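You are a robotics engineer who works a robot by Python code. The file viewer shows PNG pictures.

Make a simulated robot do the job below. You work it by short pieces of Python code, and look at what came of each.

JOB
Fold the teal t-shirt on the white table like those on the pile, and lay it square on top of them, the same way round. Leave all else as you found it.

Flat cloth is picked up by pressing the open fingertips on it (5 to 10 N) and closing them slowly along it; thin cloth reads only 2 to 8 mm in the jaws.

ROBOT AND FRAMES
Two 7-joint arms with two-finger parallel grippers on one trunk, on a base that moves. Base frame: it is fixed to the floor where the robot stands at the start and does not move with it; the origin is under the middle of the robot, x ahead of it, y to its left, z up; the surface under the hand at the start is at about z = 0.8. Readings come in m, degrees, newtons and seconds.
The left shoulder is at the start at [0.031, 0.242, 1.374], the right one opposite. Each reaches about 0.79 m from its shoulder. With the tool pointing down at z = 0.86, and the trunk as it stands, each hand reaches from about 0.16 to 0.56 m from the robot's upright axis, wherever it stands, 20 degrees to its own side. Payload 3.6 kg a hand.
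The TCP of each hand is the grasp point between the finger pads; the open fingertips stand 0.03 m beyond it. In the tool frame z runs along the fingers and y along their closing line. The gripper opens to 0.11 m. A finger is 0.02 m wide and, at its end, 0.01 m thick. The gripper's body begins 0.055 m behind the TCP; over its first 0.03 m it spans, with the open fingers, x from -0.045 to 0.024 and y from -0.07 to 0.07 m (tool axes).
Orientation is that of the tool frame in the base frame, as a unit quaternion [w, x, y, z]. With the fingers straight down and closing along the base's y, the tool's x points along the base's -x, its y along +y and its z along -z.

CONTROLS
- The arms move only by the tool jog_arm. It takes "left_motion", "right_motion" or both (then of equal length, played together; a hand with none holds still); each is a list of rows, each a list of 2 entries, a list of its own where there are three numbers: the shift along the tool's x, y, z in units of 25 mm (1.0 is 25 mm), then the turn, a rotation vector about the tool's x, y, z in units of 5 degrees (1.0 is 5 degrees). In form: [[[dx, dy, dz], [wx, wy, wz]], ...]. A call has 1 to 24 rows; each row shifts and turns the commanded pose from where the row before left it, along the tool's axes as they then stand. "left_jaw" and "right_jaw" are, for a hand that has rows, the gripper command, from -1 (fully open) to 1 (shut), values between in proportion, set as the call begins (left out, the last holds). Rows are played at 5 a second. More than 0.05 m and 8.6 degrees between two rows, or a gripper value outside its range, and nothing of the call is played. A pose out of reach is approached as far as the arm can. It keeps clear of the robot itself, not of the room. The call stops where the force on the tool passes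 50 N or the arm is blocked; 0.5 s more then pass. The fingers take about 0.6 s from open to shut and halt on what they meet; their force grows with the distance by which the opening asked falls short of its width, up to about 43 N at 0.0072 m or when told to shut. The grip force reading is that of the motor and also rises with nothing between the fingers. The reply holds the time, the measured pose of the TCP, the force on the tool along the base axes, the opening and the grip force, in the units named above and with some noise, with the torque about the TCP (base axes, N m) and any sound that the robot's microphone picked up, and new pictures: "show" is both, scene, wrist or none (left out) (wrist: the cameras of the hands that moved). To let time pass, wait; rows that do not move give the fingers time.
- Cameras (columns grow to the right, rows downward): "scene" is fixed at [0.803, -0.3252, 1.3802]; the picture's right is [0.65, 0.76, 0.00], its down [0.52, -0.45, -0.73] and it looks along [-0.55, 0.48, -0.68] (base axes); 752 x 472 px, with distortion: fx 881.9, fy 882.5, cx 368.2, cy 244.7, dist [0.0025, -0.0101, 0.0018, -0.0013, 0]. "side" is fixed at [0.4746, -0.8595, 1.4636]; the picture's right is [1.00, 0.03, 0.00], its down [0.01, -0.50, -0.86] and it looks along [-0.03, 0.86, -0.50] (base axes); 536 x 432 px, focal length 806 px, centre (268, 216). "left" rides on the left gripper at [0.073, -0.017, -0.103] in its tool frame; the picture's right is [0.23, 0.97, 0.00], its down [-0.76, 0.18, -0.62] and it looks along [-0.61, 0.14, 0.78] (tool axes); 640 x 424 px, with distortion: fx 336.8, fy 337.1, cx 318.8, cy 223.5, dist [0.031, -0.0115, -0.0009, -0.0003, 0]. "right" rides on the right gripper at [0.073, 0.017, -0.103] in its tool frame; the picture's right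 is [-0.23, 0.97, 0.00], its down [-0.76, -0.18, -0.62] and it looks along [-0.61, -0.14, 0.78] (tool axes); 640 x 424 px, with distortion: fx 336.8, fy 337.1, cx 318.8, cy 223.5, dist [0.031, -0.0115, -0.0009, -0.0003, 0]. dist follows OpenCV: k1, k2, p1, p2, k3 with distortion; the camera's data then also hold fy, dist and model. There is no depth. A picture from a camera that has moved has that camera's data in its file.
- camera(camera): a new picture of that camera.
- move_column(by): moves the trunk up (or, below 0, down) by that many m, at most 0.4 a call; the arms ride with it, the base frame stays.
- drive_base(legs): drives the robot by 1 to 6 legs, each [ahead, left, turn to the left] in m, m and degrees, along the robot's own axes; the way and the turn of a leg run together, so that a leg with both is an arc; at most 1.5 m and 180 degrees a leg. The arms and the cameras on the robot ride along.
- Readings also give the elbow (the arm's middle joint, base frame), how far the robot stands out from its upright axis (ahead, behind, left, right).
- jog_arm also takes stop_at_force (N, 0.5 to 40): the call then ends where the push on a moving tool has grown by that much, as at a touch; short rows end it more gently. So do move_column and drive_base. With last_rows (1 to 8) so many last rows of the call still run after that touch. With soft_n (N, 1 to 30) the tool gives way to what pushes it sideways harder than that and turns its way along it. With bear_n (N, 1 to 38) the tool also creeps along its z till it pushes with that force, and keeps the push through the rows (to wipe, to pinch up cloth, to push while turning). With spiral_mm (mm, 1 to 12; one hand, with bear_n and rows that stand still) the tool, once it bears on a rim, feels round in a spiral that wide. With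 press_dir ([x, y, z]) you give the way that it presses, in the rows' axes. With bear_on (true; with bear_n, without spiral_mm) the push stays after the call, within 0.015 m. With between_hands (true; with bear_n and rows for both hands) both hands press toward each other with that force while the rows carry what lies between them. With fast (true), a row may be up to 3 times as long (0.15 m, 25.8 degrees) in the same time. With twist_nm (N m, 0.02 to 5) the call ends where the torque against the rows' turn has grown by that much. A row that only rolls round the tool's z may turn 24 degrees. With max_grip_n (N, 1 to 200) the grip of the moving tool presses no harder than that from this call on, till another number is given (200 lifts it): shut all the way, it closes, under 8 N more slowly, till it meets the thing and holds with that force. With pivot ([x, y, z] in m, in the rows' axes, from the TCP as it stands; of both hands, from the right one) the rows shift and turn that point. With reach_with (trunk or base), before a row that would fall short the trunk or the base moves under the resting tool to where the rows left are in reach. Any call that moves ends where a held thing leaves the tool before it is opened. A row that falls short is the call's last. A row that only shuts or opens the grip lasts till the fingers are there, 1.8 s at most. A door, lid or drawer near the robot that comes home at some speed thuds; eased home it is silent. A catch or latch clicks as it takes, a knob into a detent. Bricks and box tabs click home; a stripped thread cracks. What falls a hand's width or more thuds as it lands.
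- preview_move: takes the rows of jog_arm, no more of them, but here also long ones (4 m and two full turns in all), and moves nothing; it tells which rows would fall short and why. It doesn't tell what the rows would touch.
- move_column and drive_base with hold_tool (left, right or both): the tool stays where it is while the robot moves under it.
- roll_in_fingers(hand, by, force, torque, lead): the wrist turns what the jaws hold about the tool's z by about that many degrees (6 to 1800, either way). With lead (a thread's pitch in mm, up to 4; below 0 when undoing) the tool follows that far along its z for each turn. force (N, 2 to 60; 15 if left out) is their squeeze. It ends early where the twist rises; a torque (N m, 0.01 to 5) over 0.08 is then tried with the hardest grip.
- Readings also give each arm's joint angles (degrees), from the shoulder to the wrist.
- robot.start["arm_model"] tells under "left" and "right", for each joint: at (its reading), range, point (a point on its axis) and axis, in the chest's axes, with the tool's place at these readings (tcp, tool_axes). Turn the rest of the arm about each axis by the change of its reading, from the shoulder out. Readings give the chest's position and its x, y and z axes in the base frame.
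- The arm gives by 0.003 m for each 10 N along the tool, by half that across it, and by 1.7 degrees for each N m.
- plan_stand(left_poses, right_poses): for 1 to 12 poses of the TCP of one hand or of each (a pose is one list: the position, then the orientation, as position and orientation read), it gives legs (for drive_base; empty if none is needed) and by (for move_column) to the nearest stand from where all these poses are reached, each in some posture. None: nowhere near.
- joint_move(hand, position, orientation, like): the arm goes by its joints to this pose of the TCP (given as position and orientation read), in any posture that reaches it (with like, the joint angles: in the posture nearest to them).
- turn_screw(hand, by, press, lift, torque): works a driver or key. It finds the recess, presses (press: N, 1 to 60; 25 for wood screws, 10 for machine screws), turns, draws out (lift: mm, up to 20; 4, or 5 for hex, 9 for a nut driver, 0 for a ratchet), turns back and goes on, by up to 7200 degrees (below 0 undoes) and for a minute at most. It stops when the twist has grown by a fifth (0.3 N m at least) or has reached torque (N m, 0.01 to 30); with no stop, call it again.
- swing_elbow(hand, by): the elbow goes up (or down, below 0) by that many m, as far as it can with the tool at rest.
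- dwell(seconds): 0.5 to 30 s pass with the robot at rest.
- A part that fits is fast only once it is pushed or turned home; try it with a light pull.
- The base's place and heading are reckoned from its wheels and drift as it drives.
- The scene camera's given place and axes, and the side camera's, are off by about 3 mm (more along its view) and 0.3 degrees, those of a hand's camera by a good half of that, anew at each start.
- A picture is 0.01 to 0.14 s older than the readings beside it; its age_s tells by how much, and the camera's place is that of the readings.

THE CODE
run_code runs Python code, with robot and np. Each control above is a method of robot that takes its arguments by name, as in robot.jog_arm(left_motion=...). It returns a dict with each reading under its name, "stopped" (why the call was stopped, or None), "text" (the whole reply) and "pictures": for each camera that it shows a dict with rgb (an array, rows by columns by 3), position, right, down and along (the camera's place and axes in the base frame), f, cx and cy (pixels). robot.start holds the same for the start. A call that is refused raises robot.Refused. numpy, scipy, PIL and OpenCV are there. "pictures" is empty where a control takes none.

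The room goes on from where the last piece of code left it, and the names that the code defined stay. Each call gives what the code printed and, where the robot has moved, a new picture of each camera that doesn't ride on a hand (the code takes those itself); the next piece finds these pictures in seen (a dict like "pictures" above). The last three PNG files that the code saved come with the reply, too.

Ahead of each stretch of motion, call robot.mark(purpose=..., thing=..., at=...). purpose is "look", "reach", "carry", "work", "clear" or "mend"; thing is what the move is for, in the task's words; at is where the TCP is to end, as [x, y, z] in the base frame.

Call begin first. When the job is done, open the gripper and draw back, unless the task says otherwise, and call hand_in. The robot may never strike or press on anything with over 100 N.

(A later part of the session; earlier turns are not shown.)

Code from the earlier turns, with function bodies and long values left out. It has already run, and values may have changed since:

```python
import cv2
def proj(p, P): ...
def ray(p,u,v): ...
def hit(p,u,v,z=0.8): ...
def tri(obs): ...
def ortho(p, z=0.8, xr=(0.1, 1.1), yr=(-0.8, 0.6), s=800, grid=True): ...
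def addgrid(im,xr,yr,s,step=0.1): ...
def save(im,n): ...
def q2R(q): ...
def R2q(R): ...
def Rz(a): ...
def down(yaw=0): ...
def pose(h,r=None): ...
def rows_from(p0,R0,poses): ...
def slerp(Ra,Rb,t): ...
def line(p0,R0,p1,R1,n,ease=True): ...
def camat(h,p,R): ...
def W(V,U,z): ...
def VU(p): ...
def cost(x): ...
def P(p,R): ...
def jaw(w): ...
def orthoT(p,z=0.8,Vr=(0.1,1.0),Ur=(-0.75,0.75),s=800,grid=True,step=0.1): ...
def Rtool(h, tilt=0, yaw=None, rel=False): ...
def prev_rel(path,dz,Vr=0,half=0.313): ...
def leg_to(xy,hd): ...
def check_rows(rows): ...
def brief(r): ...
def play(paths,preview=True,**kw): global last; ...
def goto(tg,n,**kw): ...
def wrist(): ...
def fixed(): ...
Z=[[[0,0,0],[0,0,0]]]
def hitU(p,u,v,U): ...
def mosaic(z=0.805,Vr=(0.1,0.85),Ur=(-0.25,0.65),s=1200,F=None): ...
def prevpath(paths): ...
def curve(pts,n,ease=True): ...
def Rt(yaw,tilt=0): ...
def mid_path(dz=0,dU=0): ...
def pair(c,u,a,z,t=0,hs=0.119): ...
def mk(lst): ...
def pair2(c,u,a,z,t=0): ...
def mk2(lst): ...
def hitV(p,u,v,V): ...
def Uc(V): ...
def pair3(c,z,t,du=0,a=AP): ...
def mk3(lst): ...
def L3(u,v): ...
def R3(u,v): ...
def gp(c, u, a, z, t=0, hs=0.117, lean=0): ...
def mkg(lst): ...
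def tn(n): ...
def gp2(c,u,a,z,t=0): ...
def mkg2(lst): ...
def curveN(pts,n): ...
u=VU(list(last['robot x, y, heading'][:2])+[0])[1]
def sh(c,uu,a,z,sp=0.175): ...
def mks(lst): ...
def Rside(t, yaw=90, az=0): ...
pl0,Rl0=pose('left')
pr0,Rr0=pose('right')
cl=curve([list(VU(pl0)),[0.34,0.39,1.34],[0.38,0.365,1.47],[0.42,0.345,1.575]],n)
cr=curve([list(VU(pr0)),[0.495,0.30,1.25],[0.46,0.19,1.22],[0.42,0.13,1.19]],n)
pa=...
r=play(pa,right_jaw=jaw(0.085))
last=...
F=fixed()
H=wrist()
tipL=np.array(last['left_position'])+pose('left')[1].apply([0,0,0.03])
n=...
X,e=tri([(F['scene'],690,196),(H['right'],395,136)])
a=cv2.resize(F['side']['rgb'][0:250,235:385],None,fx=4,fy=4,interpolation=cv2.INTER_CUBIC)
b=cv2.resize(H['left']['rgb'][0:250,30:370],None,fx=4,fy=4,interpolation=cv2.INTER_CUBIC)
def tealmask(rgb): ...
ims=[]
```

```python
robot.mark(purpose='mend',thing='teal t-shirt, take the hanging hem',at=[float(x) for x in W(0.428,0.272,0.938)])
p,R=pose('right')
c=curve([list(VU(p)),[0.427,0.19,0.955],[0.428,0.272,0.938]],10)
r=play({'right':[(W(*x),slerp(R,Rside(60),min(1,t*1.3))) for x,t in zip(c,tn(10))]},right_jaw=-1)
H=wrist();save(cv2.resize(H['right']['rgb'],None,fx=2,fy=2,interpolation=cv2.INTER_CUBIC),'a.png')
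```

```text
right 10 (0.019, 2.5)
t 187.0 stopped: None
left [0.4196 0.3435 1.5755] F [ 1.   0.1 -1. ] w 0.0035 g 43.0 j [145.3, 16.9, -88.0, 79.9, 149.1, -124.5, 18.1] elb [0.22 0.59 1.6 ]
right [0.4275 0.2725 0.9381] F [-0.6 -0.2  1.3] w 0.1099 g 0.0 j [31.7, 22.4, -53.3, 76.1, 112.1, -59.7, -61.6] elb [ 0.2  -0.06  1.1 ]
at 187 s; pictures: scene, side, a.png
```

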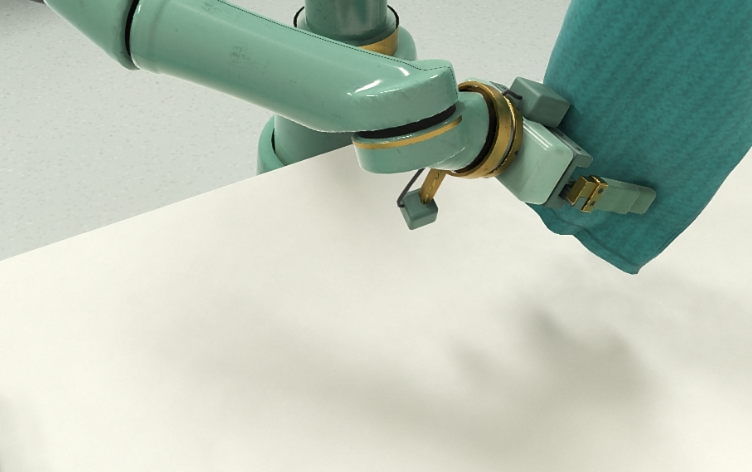

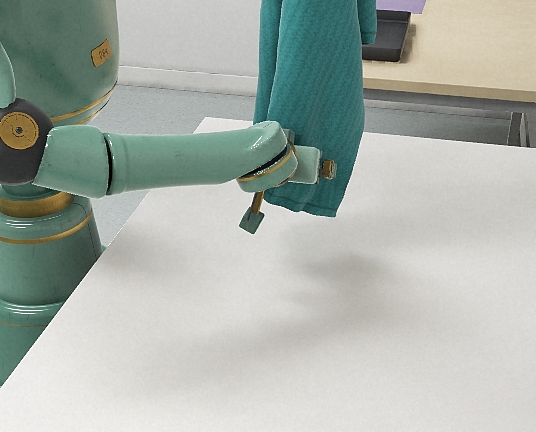

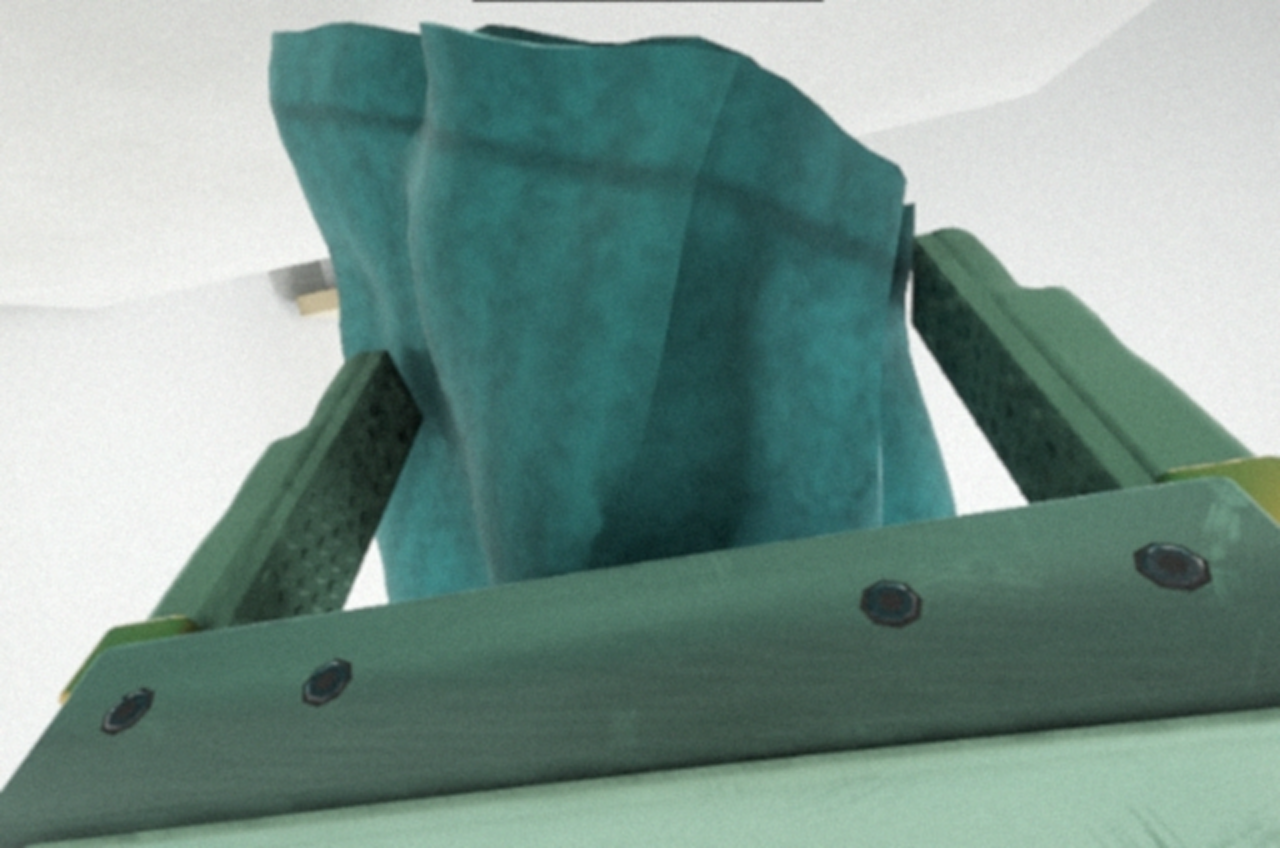

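```python
F=fixed();H=wrist()
ims=[]
for z in [0.87,0.885,0.90]:
    ch=[]
    for p in [F['scene'],F['side'],H['right']]:
        q=dict(p);m=tealmask(p['rgb']);q['rgb']=np.dstack([m]*3)
        ch.append(orthoT(q,z,(0.3,0.58),(0.18,0.46),1800,grid=False)[...,0])
    ims.append(addgrid(np.dstack(ch),(0.3,0.58),(0.18,0.46),1800,0.05))
save(np.hstack(ims),'a.png')
a=cv2.resize(F['scene']['rgb'][130:290,500:700],None,fx=4,fy=4,interpolation=cv2.INTER_CUBIC)
b=cv2.resize(F['side']['rgb'][100:228,230:380],None,fx=5,fy=5,interpolation=cv2.INTER_CUBIC)
save(np.hstack([a,b]),'b.png')
for n,obs in [('corner',[(F['scene'],636,273),(F['side'],335,216),(H['right'],137,17)]),('kink',[(F['scene'],575,236),(H['right'],211,12)]),('apex',[(F['scene'],553,234),(H['right'],352,19)])]:
    X,e=tri(obs);print(n,np.round(VU(X),3),e)
```

```text
corner [0.495 0.306 0.845] [array([-1.6,  1.9]), array([0.7, 1.1]), array([7.5, 8.2])]
kink [0.45  0.272 0.866] [array([-0.7,  2.7]), array([5.4, 6.4])]
apex [0.414 0.276 0.863] [array([ -1.8, -18. ]), array([-35.9, -33.2])]
at 188 s; pictures: a.png, b.png
```

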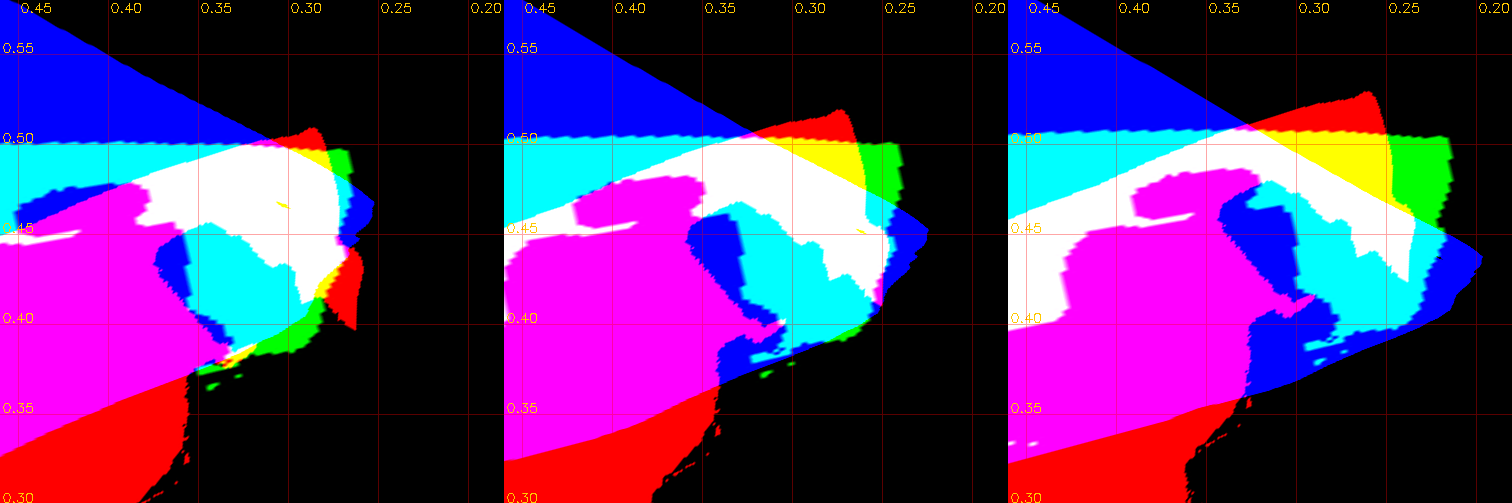

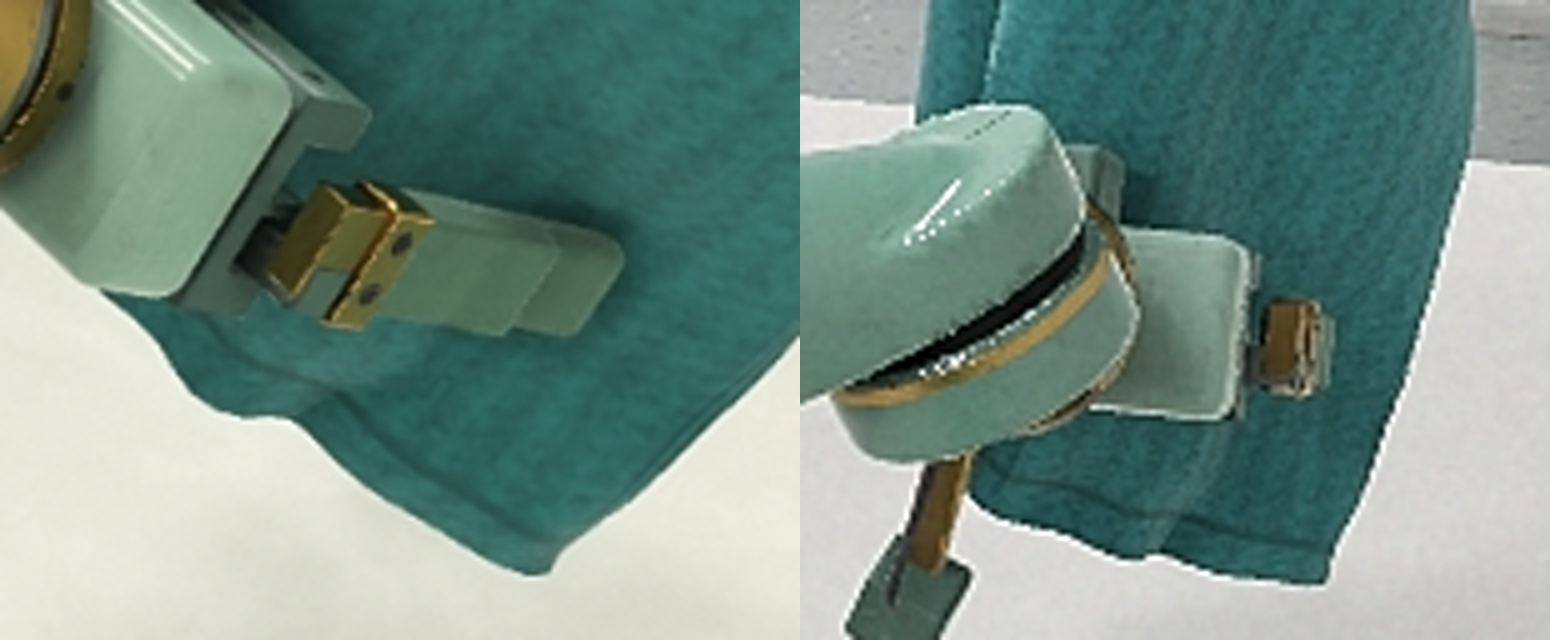

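```python
p,R=pose('right')
r=play({'right':[(p+W(0,0.004*min(i+1,3),-0.002*min(i+1,3)),R) for i in range(6)]},right_jaw=1,max_grip_n=35)
H=wrist();save(cv2.resize(H['right']['rgb'],None,fx=2,fy=2,interpolation=cv2.INTER_CUBIC),'a.png')
```

```text
right 6 (0.004, 0.0)
t 189.3 stopped: None
left [0.4195 0.3436 1.5755] F [ 0.7  0.5 -1.1] w 0.0035 g 43.5 j [145.2, 16.9, -88.0, 79.9, 149.1, -124.5, 18.1] elb [0.22 0.59 1.6 ]
right [0.4273 0.2849 0.9316] F [-0.7 -0.1  1.4] w 0.0461 g 0.8 j [31.7, 20.4, -53.8, 74.3, 110.7, -58.8, -62.2] elb [ 0.2  -0.05  1.1 ]
at 190 s; pictures: scene, side, a.png
```

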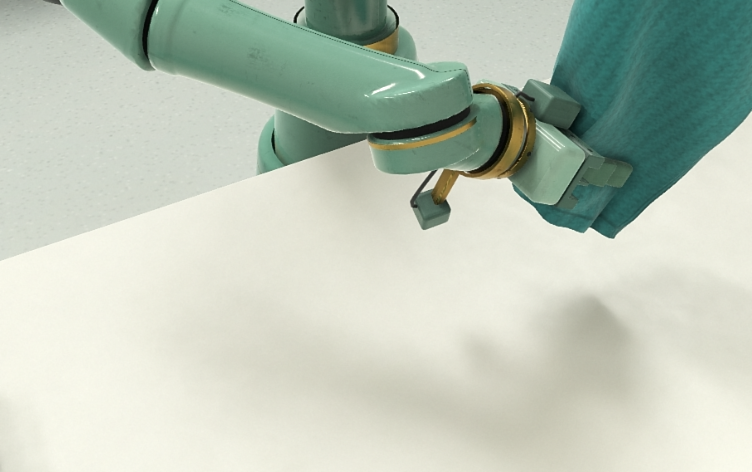

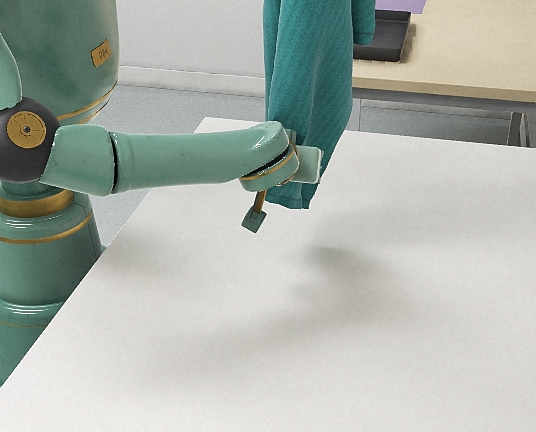

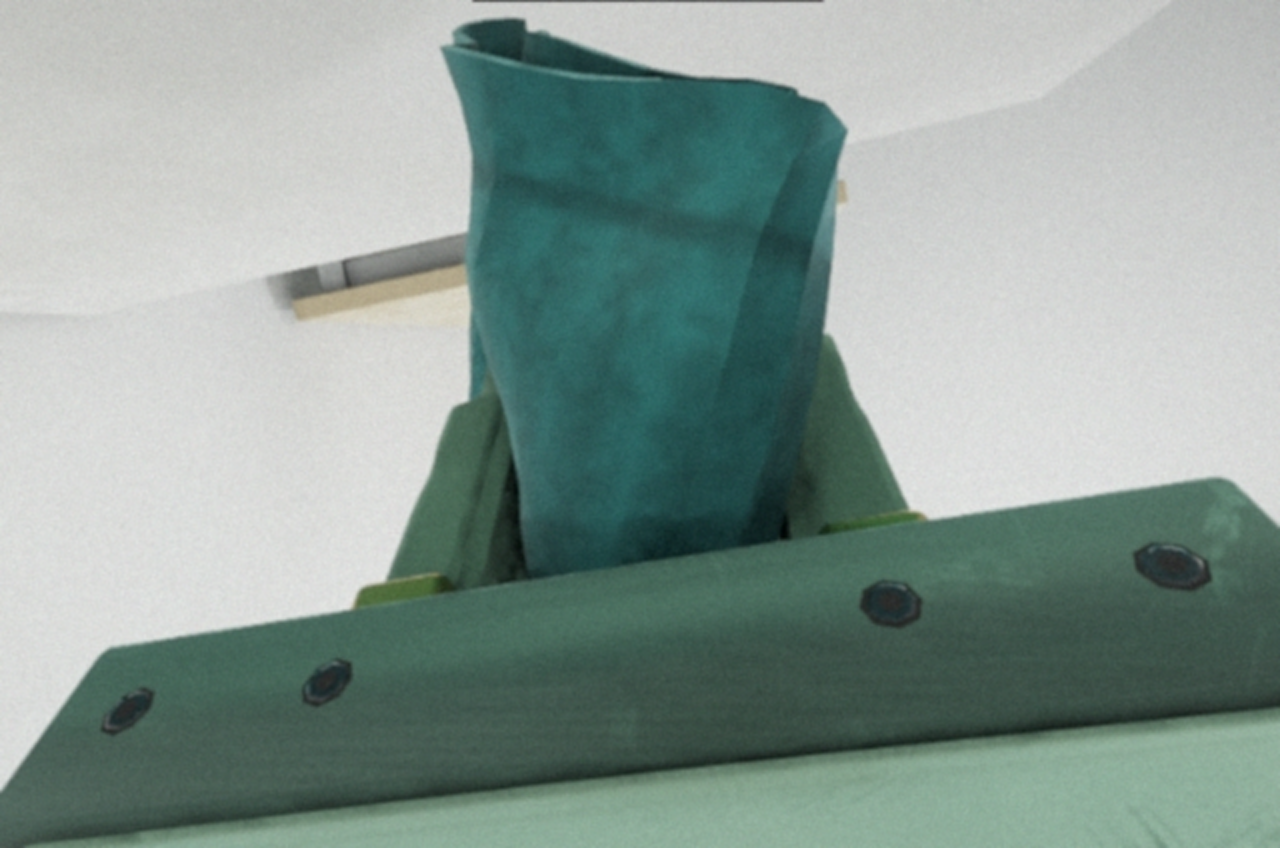

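```python
last=robot.jog_arm(right_motion=Z*3,right_jaw=1,max_grip_n=200);brief(last)
H=wrist();save(cv2.resize(H['right']['rgb'],None,fx=2,fy=2,interpolation=cv2.INTER_CUBIC),'a.png')
print(np.linalg.norm(np.array(last['left_position'])-last['right_position']))
```

```text
t 192.2 stopped: None
left [0.4195 0.3436 1.5755] F [ 0.7  0.4 -1.1] w 0.0035 g 42.7 j [145.2, 16.9, -88.0, 79.9, 149.1, -124.5, 18.1] elb [0.22 0.59 1.6 ]
right [0.4281 0.2842 0.9318] F [-0.5 -0.1  1.5] w 0.0067 g 37.2 j [31.8, 20.3, -53.7, 74.0, 111.1, -59.0, -62.2] elb [ 0.2  -0.05  1.1 ]
0.6464916008735148
at 192 s; pictures: scene, side, a.png
```

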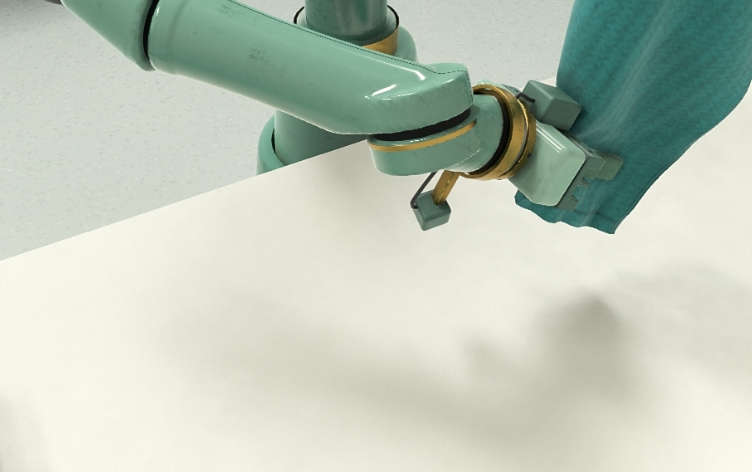

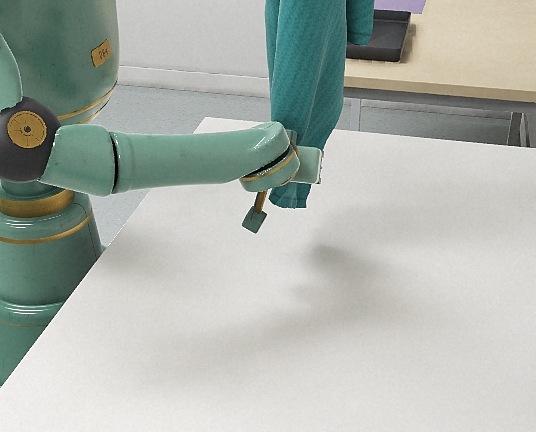

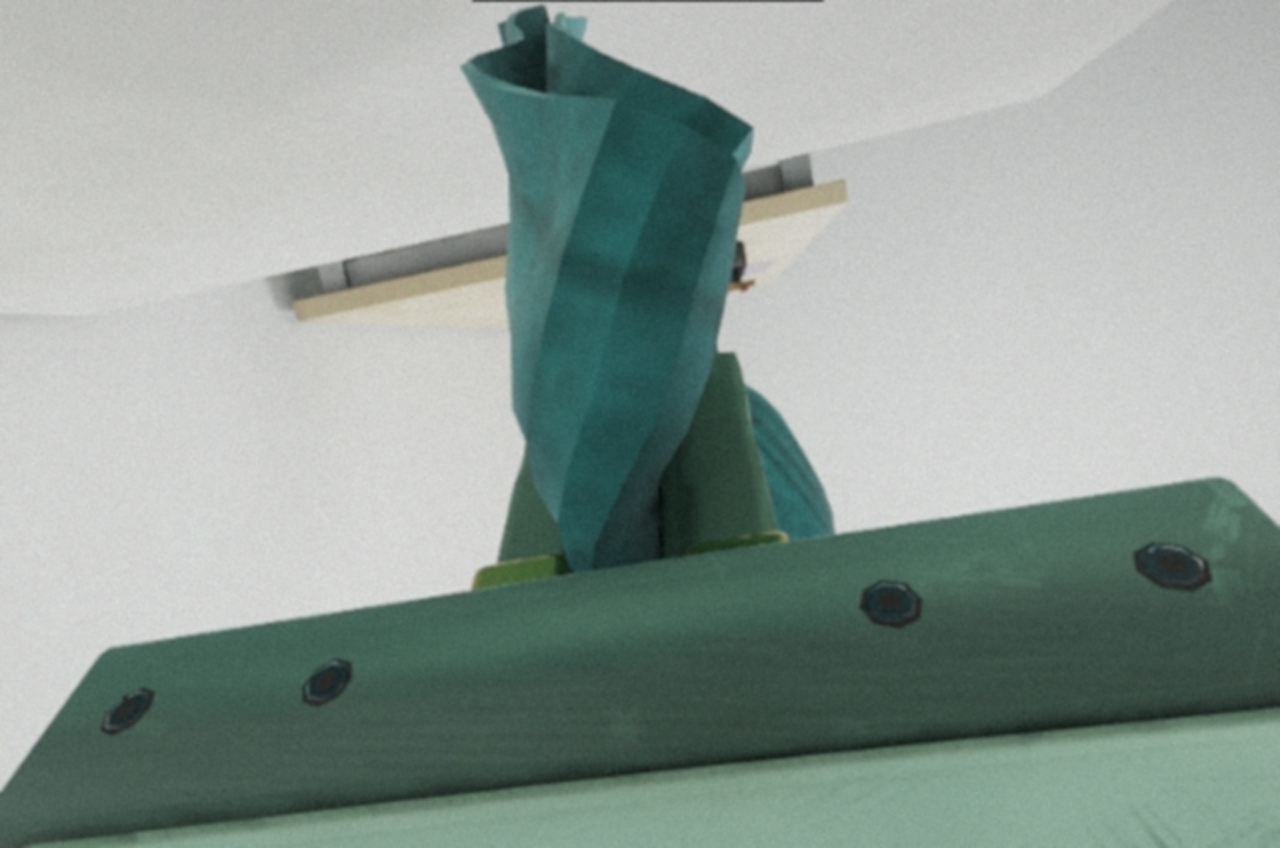

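```python
robot.mark(purpose='mend',thing='teal t-shirt, hang it open between shoulder and hem',at=[float(x) for x in W(0.33,u+0.3,1.24)])
pl0,Rl0=pose('left');pr0,Rr0=pose('right')
tl0=VU(pl0+Rl0.apply([0,0,0.03]));tr0=VU(pr0+Rr0.apply([0,0,0.03]))
m0=(tl0+tr0)/2;d0=tl0-tr0;ang0=np.arctan2(d0[2],d0[1]);L0=np.linalg.norm(d0);print(L0)
m1=np.array([0.33,u,1.21]);pa={'left':[],'right':[]}
for t in tn(24):
    m=m0+(m1-m0)*t;a=ang0*(1-t);L=L0+(0.615-L0)*min(1,3*t)
    d=np.array([d0[0]*(1-t),L*np.cos(a),L*np.sin(a)])/2
    for h,s,R0_,R1_ in [('left',1,Rl0,Rtool('left',-8)),('right',-1,Rr0,Rtool('right',-8))]:
        R=slerp(R0_,R1_,t);pa[h].append((W(*(m+s*d))-R.apply([0,0,0.03]),R))
r=play(pa)
H=wrist();save(np.hstack([H['left']['rgb'],H['right']['rgb']]),'a.png')
```

```text
0.635115620530612
left 24 (0.025, 1.5)
right 24 (0.026, 3.2)
t 197.5 stopped: None
left [0.3252 0.5882 1.2399] F [ 0.1 -0.7 -0.1] w 0.0035 g 42.9 j [116.2, 77.0, -98.9, 136.6, 134.0, -112.2, 5.8] elb [0.13 0.82 1.39]
right [ 0.3252 -0.0271  1.2398] F [-0.2  0.5 -0.8] w 0.0067 g 37.7 j [76.6, 75.2, -55.7, 136.3, 139.8, -128.0, 15.5] elb [ 0.14 -0.25  1.34]
at 198 s; pictures: scene, side, a.png
```

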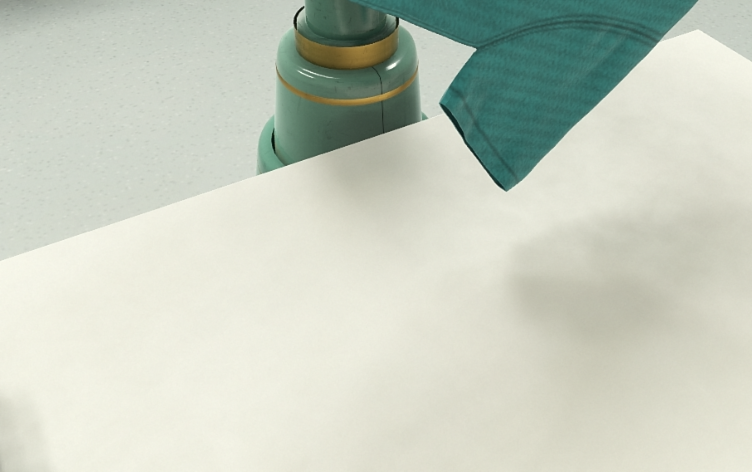

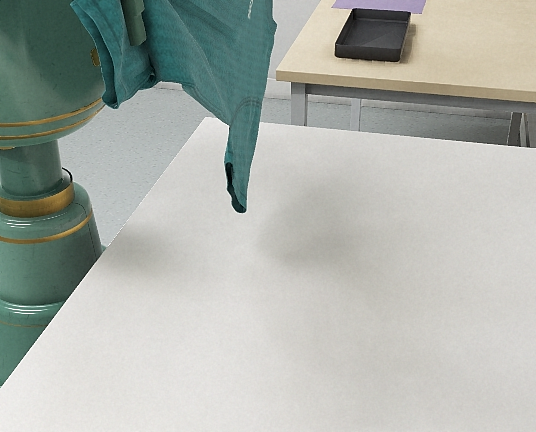

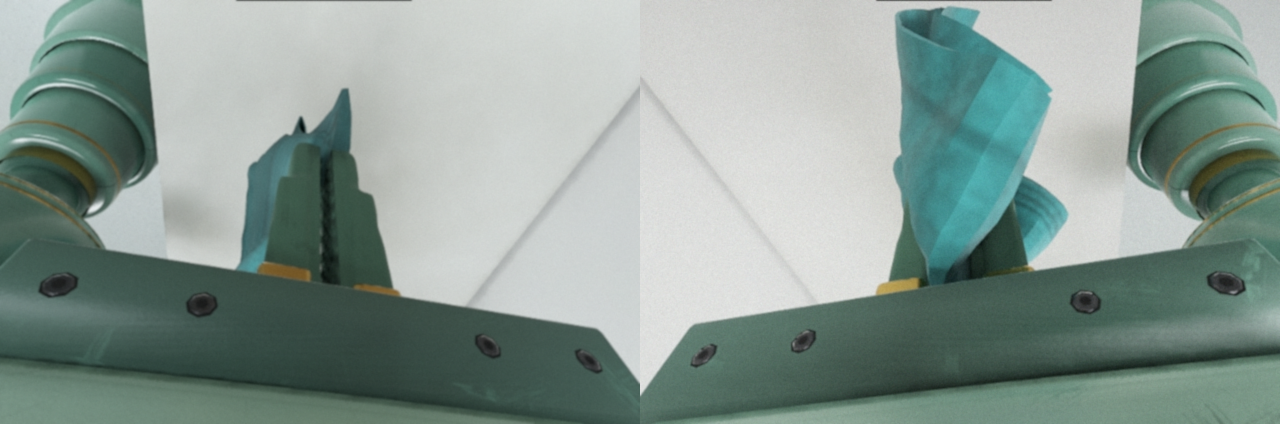

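```python
F=fixed()
save(cv2.resize(F['side']['rgb'][0:220,60:290],None,fx=5,fy=5,interpolation=cv2.INTER_CUBIC),'a.png')
save(cv2.resize(H['right']['rgb'][0:290,220:450],None,fx=4,fy=4,interpolation=cv2.INTER_CUBIC),'b.png')
save(cv2.resize(H['left']['rgb'][70:290,220:420],None,fx=4,fy=4,interpolation=cv2.INTER_CUBIC),'c.png')
for uv in [(72,2),(105,105),(115,108),(155,83),(185,87),(136,45)]:
    print(uv,[np.round(hitU(F['side'],*uv,U),3) for U in (-0.08,-0.02,0.05)])
print(proj(F['side'],np.array(last['right_position'])))
for n,obs in [('sleeve tip',[(F['scene'],507,190),(F['side'],243,212)]),('armpit',[(F['scene'],477,47),(F['side'],229,125)])]:
    X,e=tri(obs);print(n,np.round(VU(X),3),e)
```

```text
(72, 2) [array([ 0.299, -0.08 ,  1.263]), array([ 0.268, -0.02 ,  1.245]), array([0.233, 0.05 , 1.224])]
(105, 105) [array([ 0.32 , -0.08 ,  1.166]), array([ 0.292, -0.02 ,  1.139]), array([0.258, 0.05 , 1.108])]
(115, 108) [array([ 0.33 , -0.08 ,  1.164]), array([ 0.303, -0.02 ,  1.137]), array([0.27 , 0.05 , 1.105])]
(155, 83) [array([ 0.373, -0.08 ,  1.193]), array([ 0.349, -0.02 ,  1.168]), array([0.321, 0.05 , 1.14 ])]
(185, 87) [array([ 0.402, -0.08 ,  1.191]), array([ 0.381, -0.02 ,  1.167]), array([0.356, 0.05 , 1.138])]
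(136, 45) [array([ 0.357, -0.08 ,  1.228]), array([ 0.332, -0.02 ,  1.207]), array([0.302, 0.05 , 1.182])]
[123.75462941  13.45360579]
sleeve tip [0.36  0.267 0.857] [array([ 0., -0.]), array([0., 0.])]
armpit [0.355 0.22  1.019] [array([ 0. , -0.1]), array([0., 0.])]
at 199 s; pictures: a.png, b.png, c.png
```

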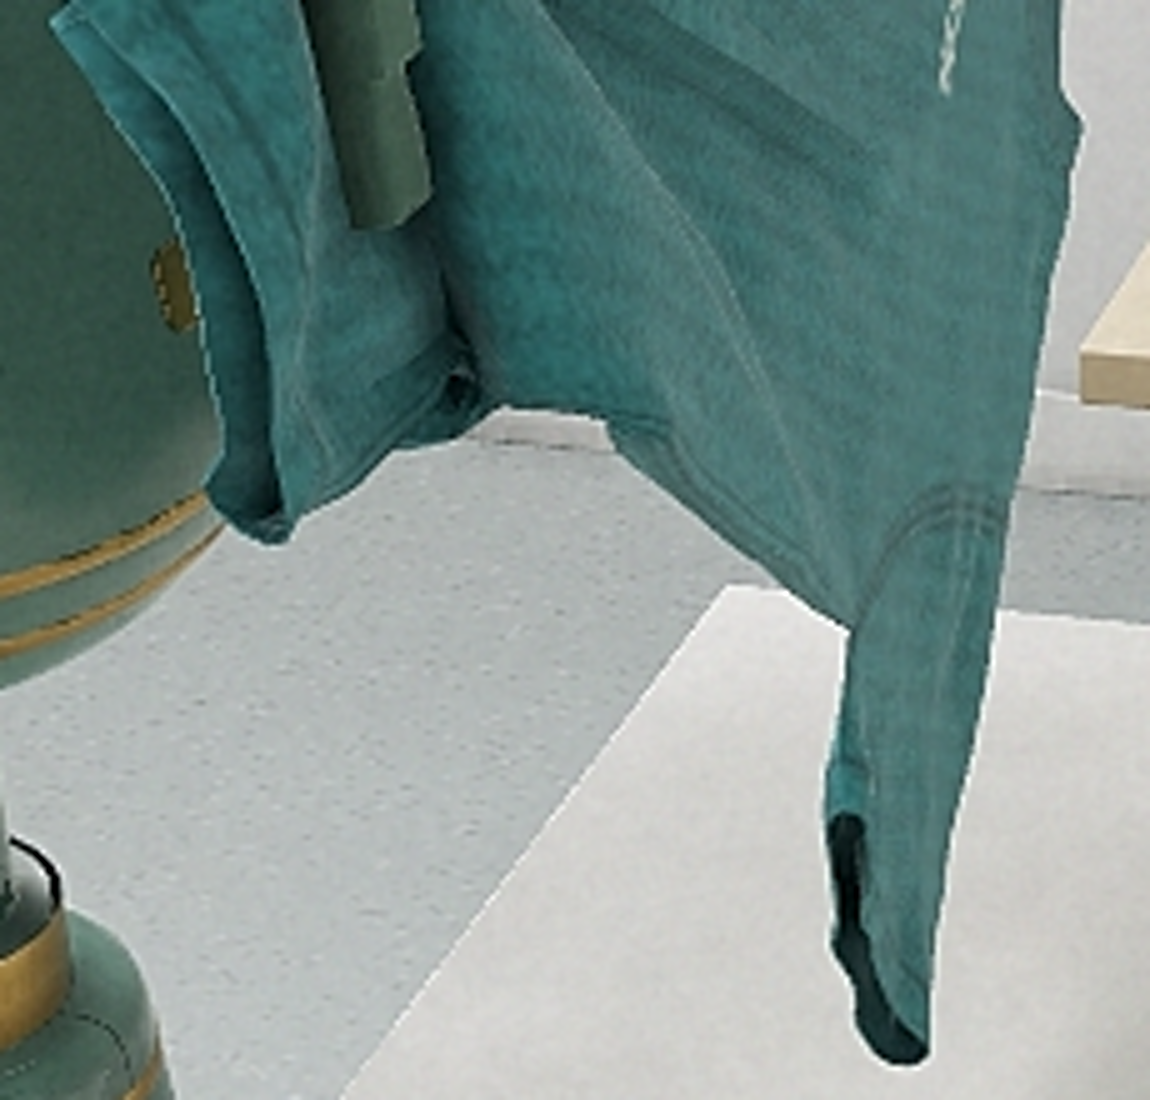

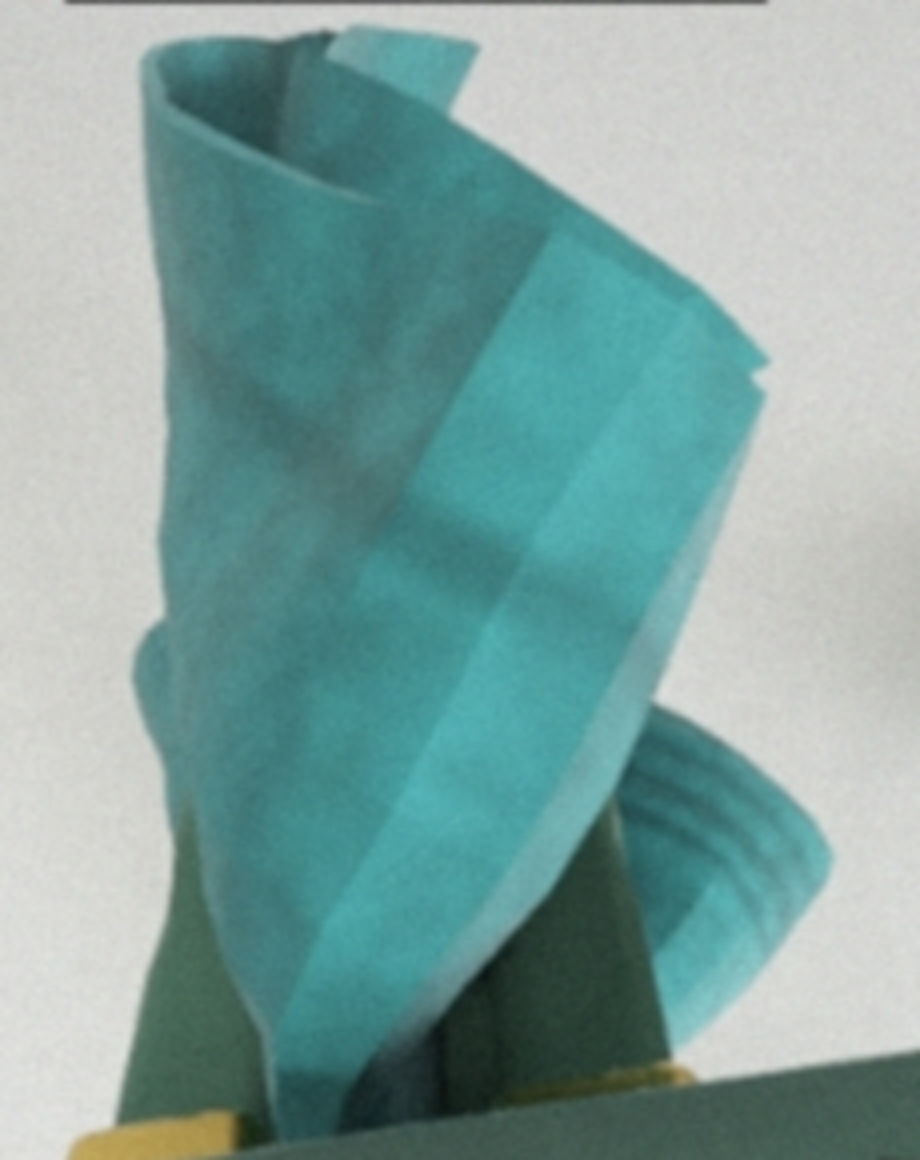

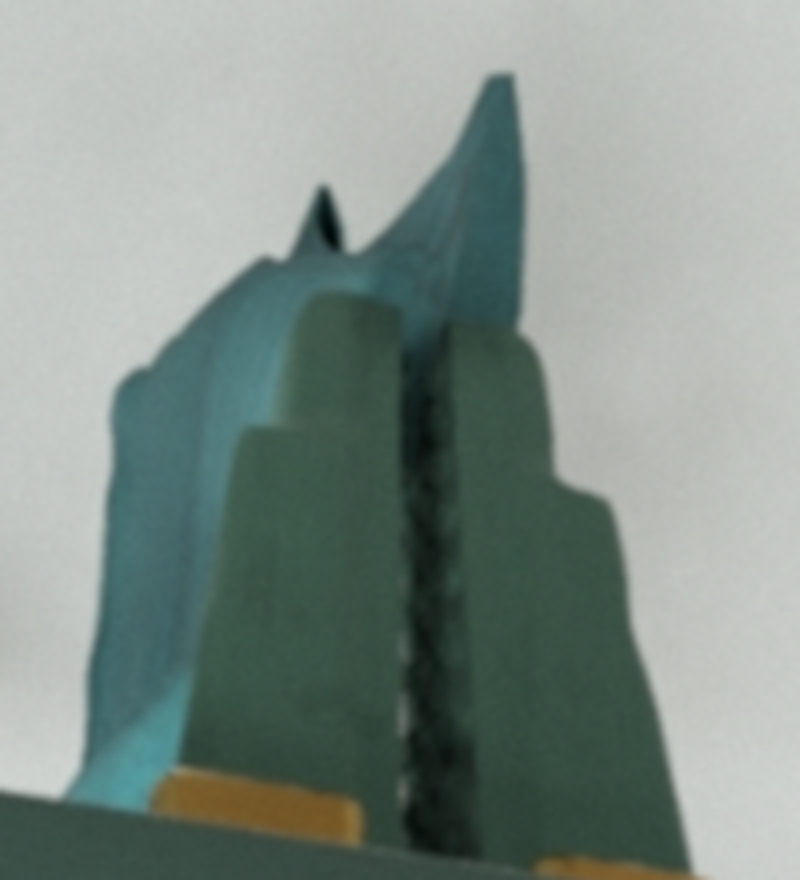

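```python
p,R=pose('right')
r=play({'right':[(p,R)]*2+line(p,R,p+W(0,-0.045,0),R,8,ease=False)},right_jaw=1,max_grip_n=3,stop_at_force=15)
H=wrist();save(np.hstack([H['left']['rgb'],H['right']['rgb']]),'a.png')
```

```text
right 10 (0.006, 0.0)
t 201.8 stopped: None
left [0.3251 0.587  1.2397] F [ 0.2 -3.1  0. ] w 0.0035 g 43.3 j [116.1, 76.9, -98.9, 136.6, 133.9, -112.0, 5.8] elb [0.13 0.82 1.39]
right [ 0.3256 -0.0724  1.2389] F [ 0.1  2.8 -1.1] w 0.0067 g 37.7 j [72.4, 83.5, -52.8, 133.1, 136.8, -123.0, 1.6] elb [ 0.1  -0.27  1.35]
at 202 s; pictures: scene, side, a.png
```

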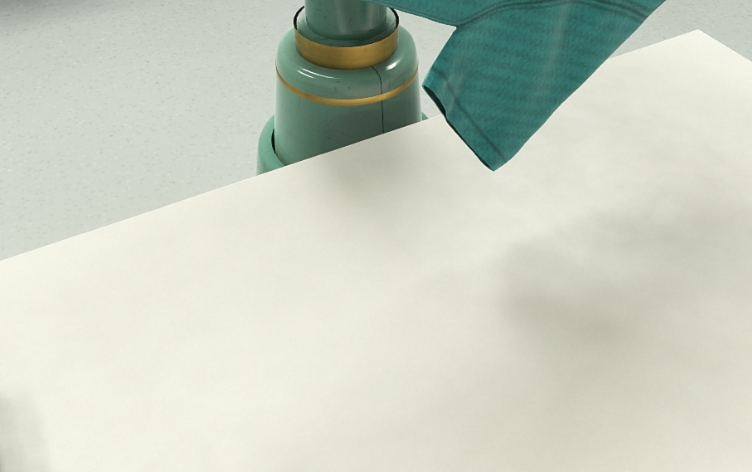

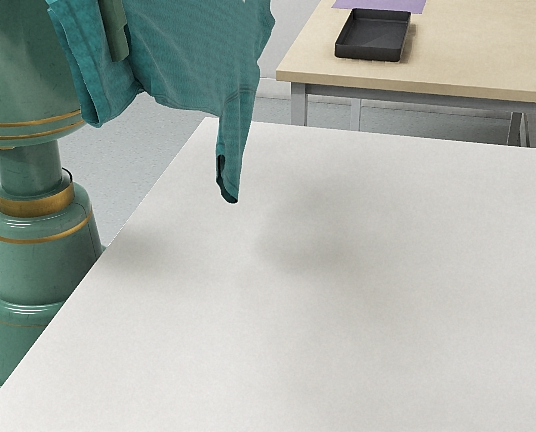

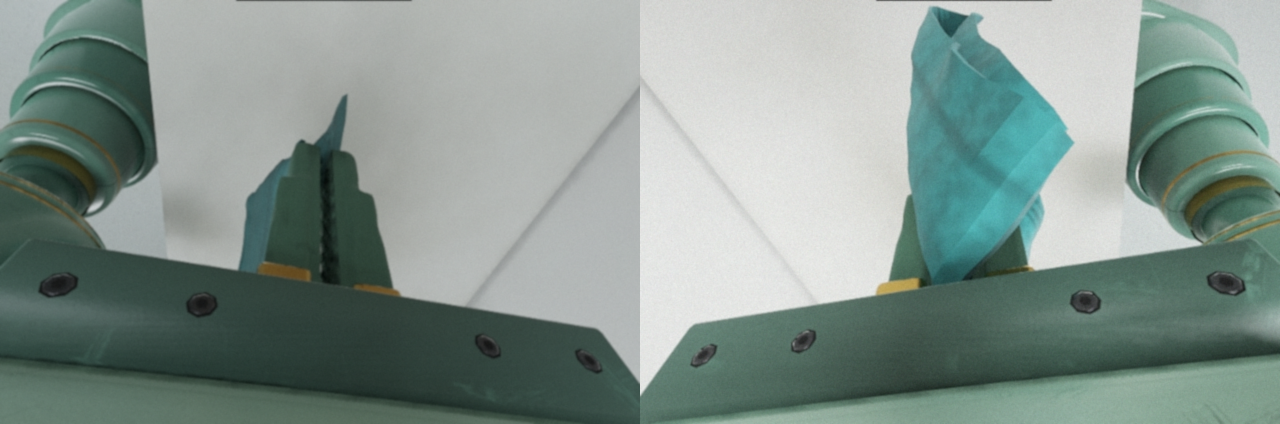

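```python
robot.mark(purpose='mend',thing='teal t-shirt, lay it down far side up',at=[float(x) for x in W(0.28,0.57,0.847)])
pl0,Rl0=pose('left');pr0,Rr0=pose('right')
# outward
r=goto({'left':(W(0.585,0.58,1.19),Rtool('left',-20)),'right':(W(0.585,-0.06,1.19),Rtool('right',-20))},11)
cl=curve([[0.585,0.58,1.19],[0.50,0.578,1.075],[0.39,0.574,0.96],[0.28,0.57,0.847]],22)
cr=curve([[0.585,-0.06,1.19],[0.575,-0.055,1.075],[0.55,-0.04,0.96],[0.485,-0.028,0.862]],22)
pa={'left':[(W(*x),slerp(Rtool('left',-20),Rtool('left',-15),t)) for x,t in zip(cl,tn(22))],'right':[(W(*x),slerp(Rtool('right',-20),Rtool('right',0),t)) for x,t in zip(cr,tn(22))]}
print([round(float(np.linalg.norm(a[0]-b[0])),3) for a,b in zip(pa['left'],pa['right'])])
print(prevpath(pa),last['chest position'])
```

```text
left 11 (0.031, 1.4)
right 11 (0.031, 1.4)
t 205.8 stopped: None
left [0.5866 0.5808 1.1879] F [ 0.4 -0.9 -0.3] w 0.0035 g 43.4 j [96.7, 46.4, -94.4, 83.5, 106.6, -87.8, -25.2] elb [0.27 0.73 1.37]
right [ 0.5847 -0.0585  1.1904] F [ 0.1  0.5 -0.9] w 0.0067 g 36.6 j [69.6, 44.9, -50.3, 82.2, 97.5, -112.1, -27.2] elb [ 0.26 -0.16  1.28]
[0.64, 0.639, 0.639, 0.639, 0.639, 0.639, 0.638, 0.638, 0.637, 0.637, 0.636, 0.636, 0.635, 0.635, 0.635, 0.634, 0.634, 0.633, 0.633, 0.633, 0.633, 0.632]
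every row is in reach [0.0763, 0.2724, 1.3549]
at 206 s; pictures: scene, side
```

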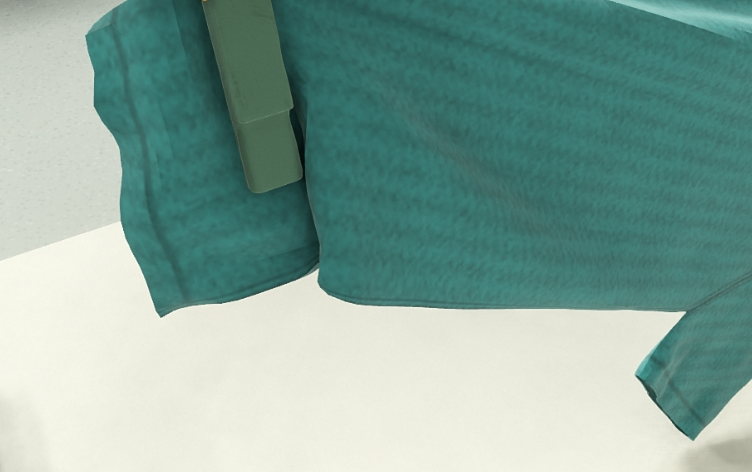

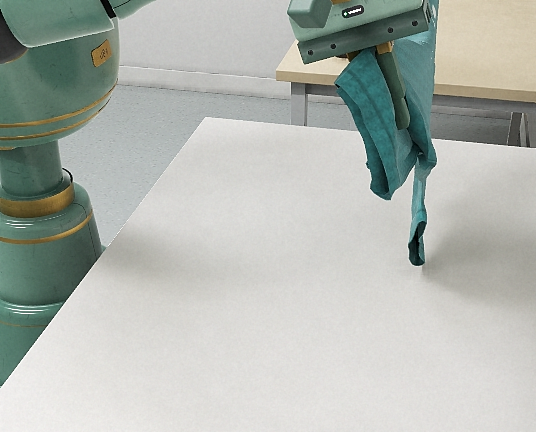

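```python
brief(last)
robot.mark(purpose='mend',thing='teal t-shirt, lay it down far side up',at=[float(x) for x in W(0.28,0.57,0.847)])
r=play(pa)
H=wrist();F=fixed();save(np.hstack([H['left']['rgb'],H['right']['rgb']]),'a.png')
save(mosaic(0.808,(0.15,0.8),(-0.15,0.72),1200,F),'b.png')
```

```text
t 205.8 stopped: None
left [0.5866 0.5808 1.1879] F [ 0.4 -0.9 -0.3] w 0.0035 g 43.4 j [96.7, 46.4, -94.4, 83.5, 106.6, -87.8, -25.2] elb [0.27 0.73 1.37]
right [ 0.5847 -0.0585  1.1904] F [ 0.1  0.5 -0.9] w 0.0067 g 36.6 j [69.6, 44.9, -50.3, 82.2, 97.5, -112.1, -27.2] elb [ 0.26 -0.16  1.28]
left 22 (0.027, 0.5)
right 22 (0.021, 1.2)
t 211.2 stopped: None
left [0.2815 0.5702 0.8462] F [ 0.5 -0.6  0.2] w 0.0035 g 42.9 j [49.3, 59.1, -110.6, 113.1, 33.5, -59.7, 15.6] elb [0.17 0.78 1.22]
right [ 0.4841 -0.0283  0.8624] F [-0.2 -0.   0.1] w 0.0067 g 37.4 j [42.3, 33.8, -57.6, 63.2, 79.0, -86.0, -42.0] elb [ 0.23 -0.11  1.16]
at 212 s; pictures: scene, side, a.png, b.png
```

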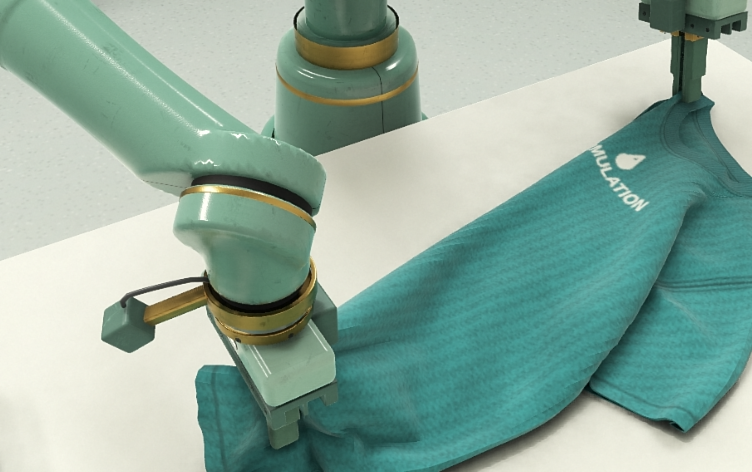

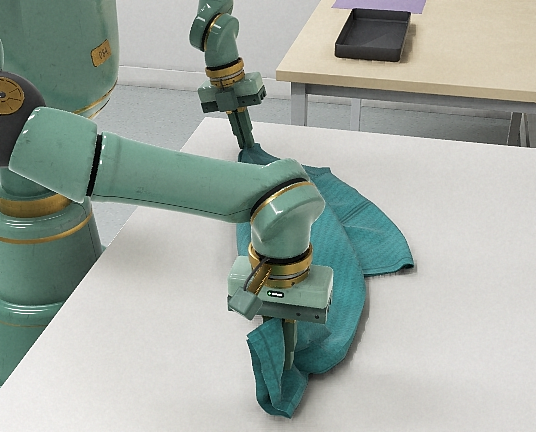

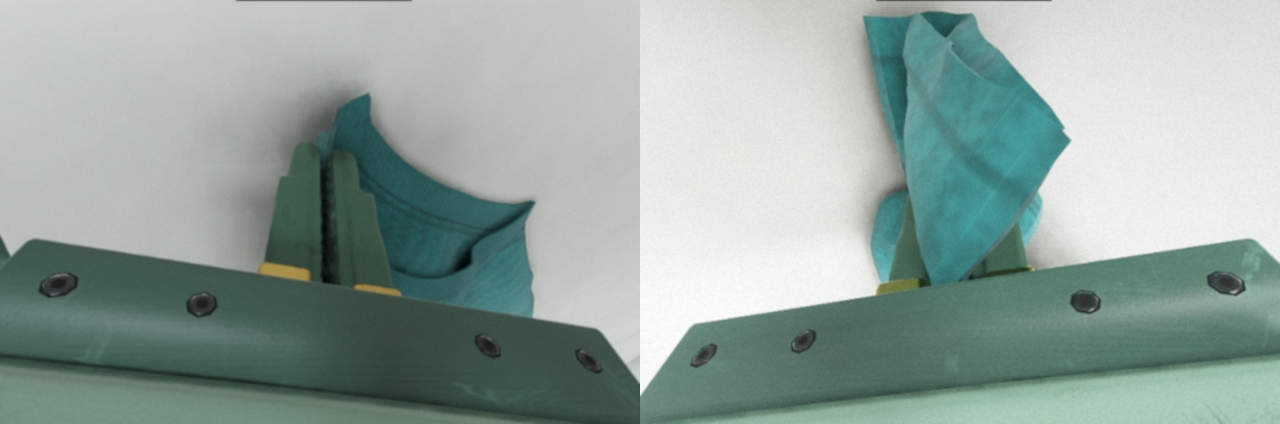

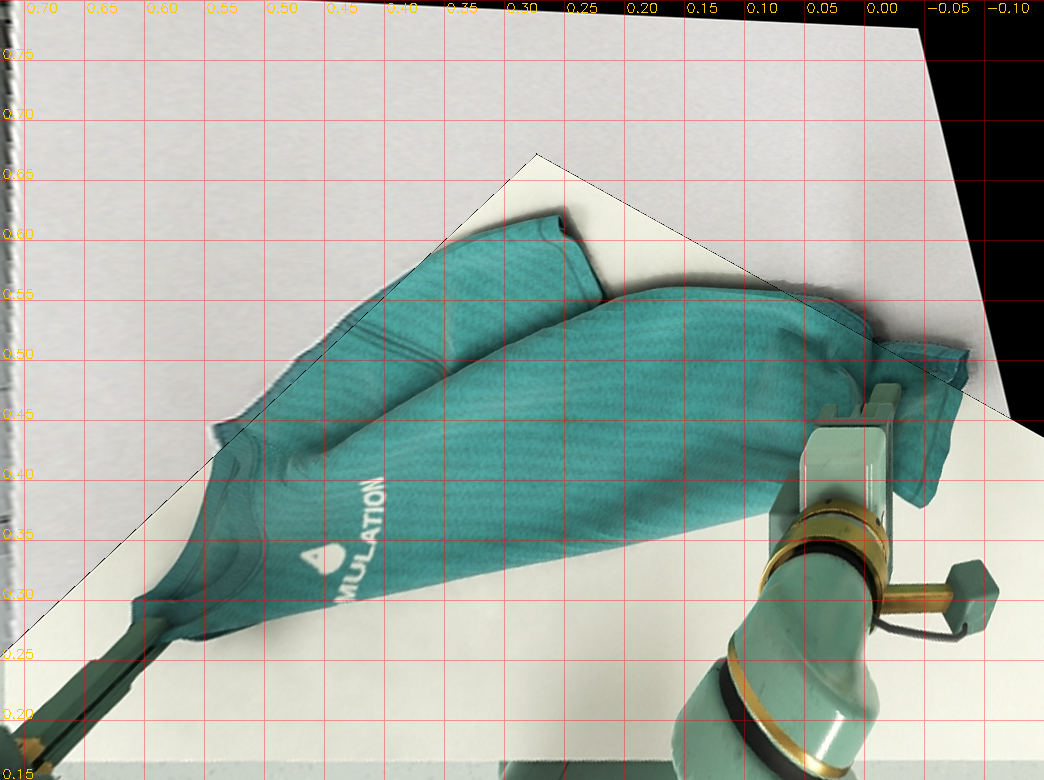

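```python
F=fixed(); Wp=wrist()
save(mosaic(0.805,(0.1,0.85),(-0.25,0.7),1100,F),'mos.png')
save(np.hstack([Wp['left']['rgb'],Wp['right']['rgb']]),'wr.png')
a=cv2.resize(F['scene']['rgb'],None,fx=1.6,fy=1.6,interpolation=cv2.INTER_CUBIC); b=cv2.resize(F['side']['rgb'],None,fx=a.shape[0]/432,fy=a.shape[0]/432,interpolation=cv2.INTER_CUBIC)
save(np.hstack([a,b[:a.shape[0]]]),'fx.png')
```

```text
at 212 s; pictures: mos.png, wr.png
```

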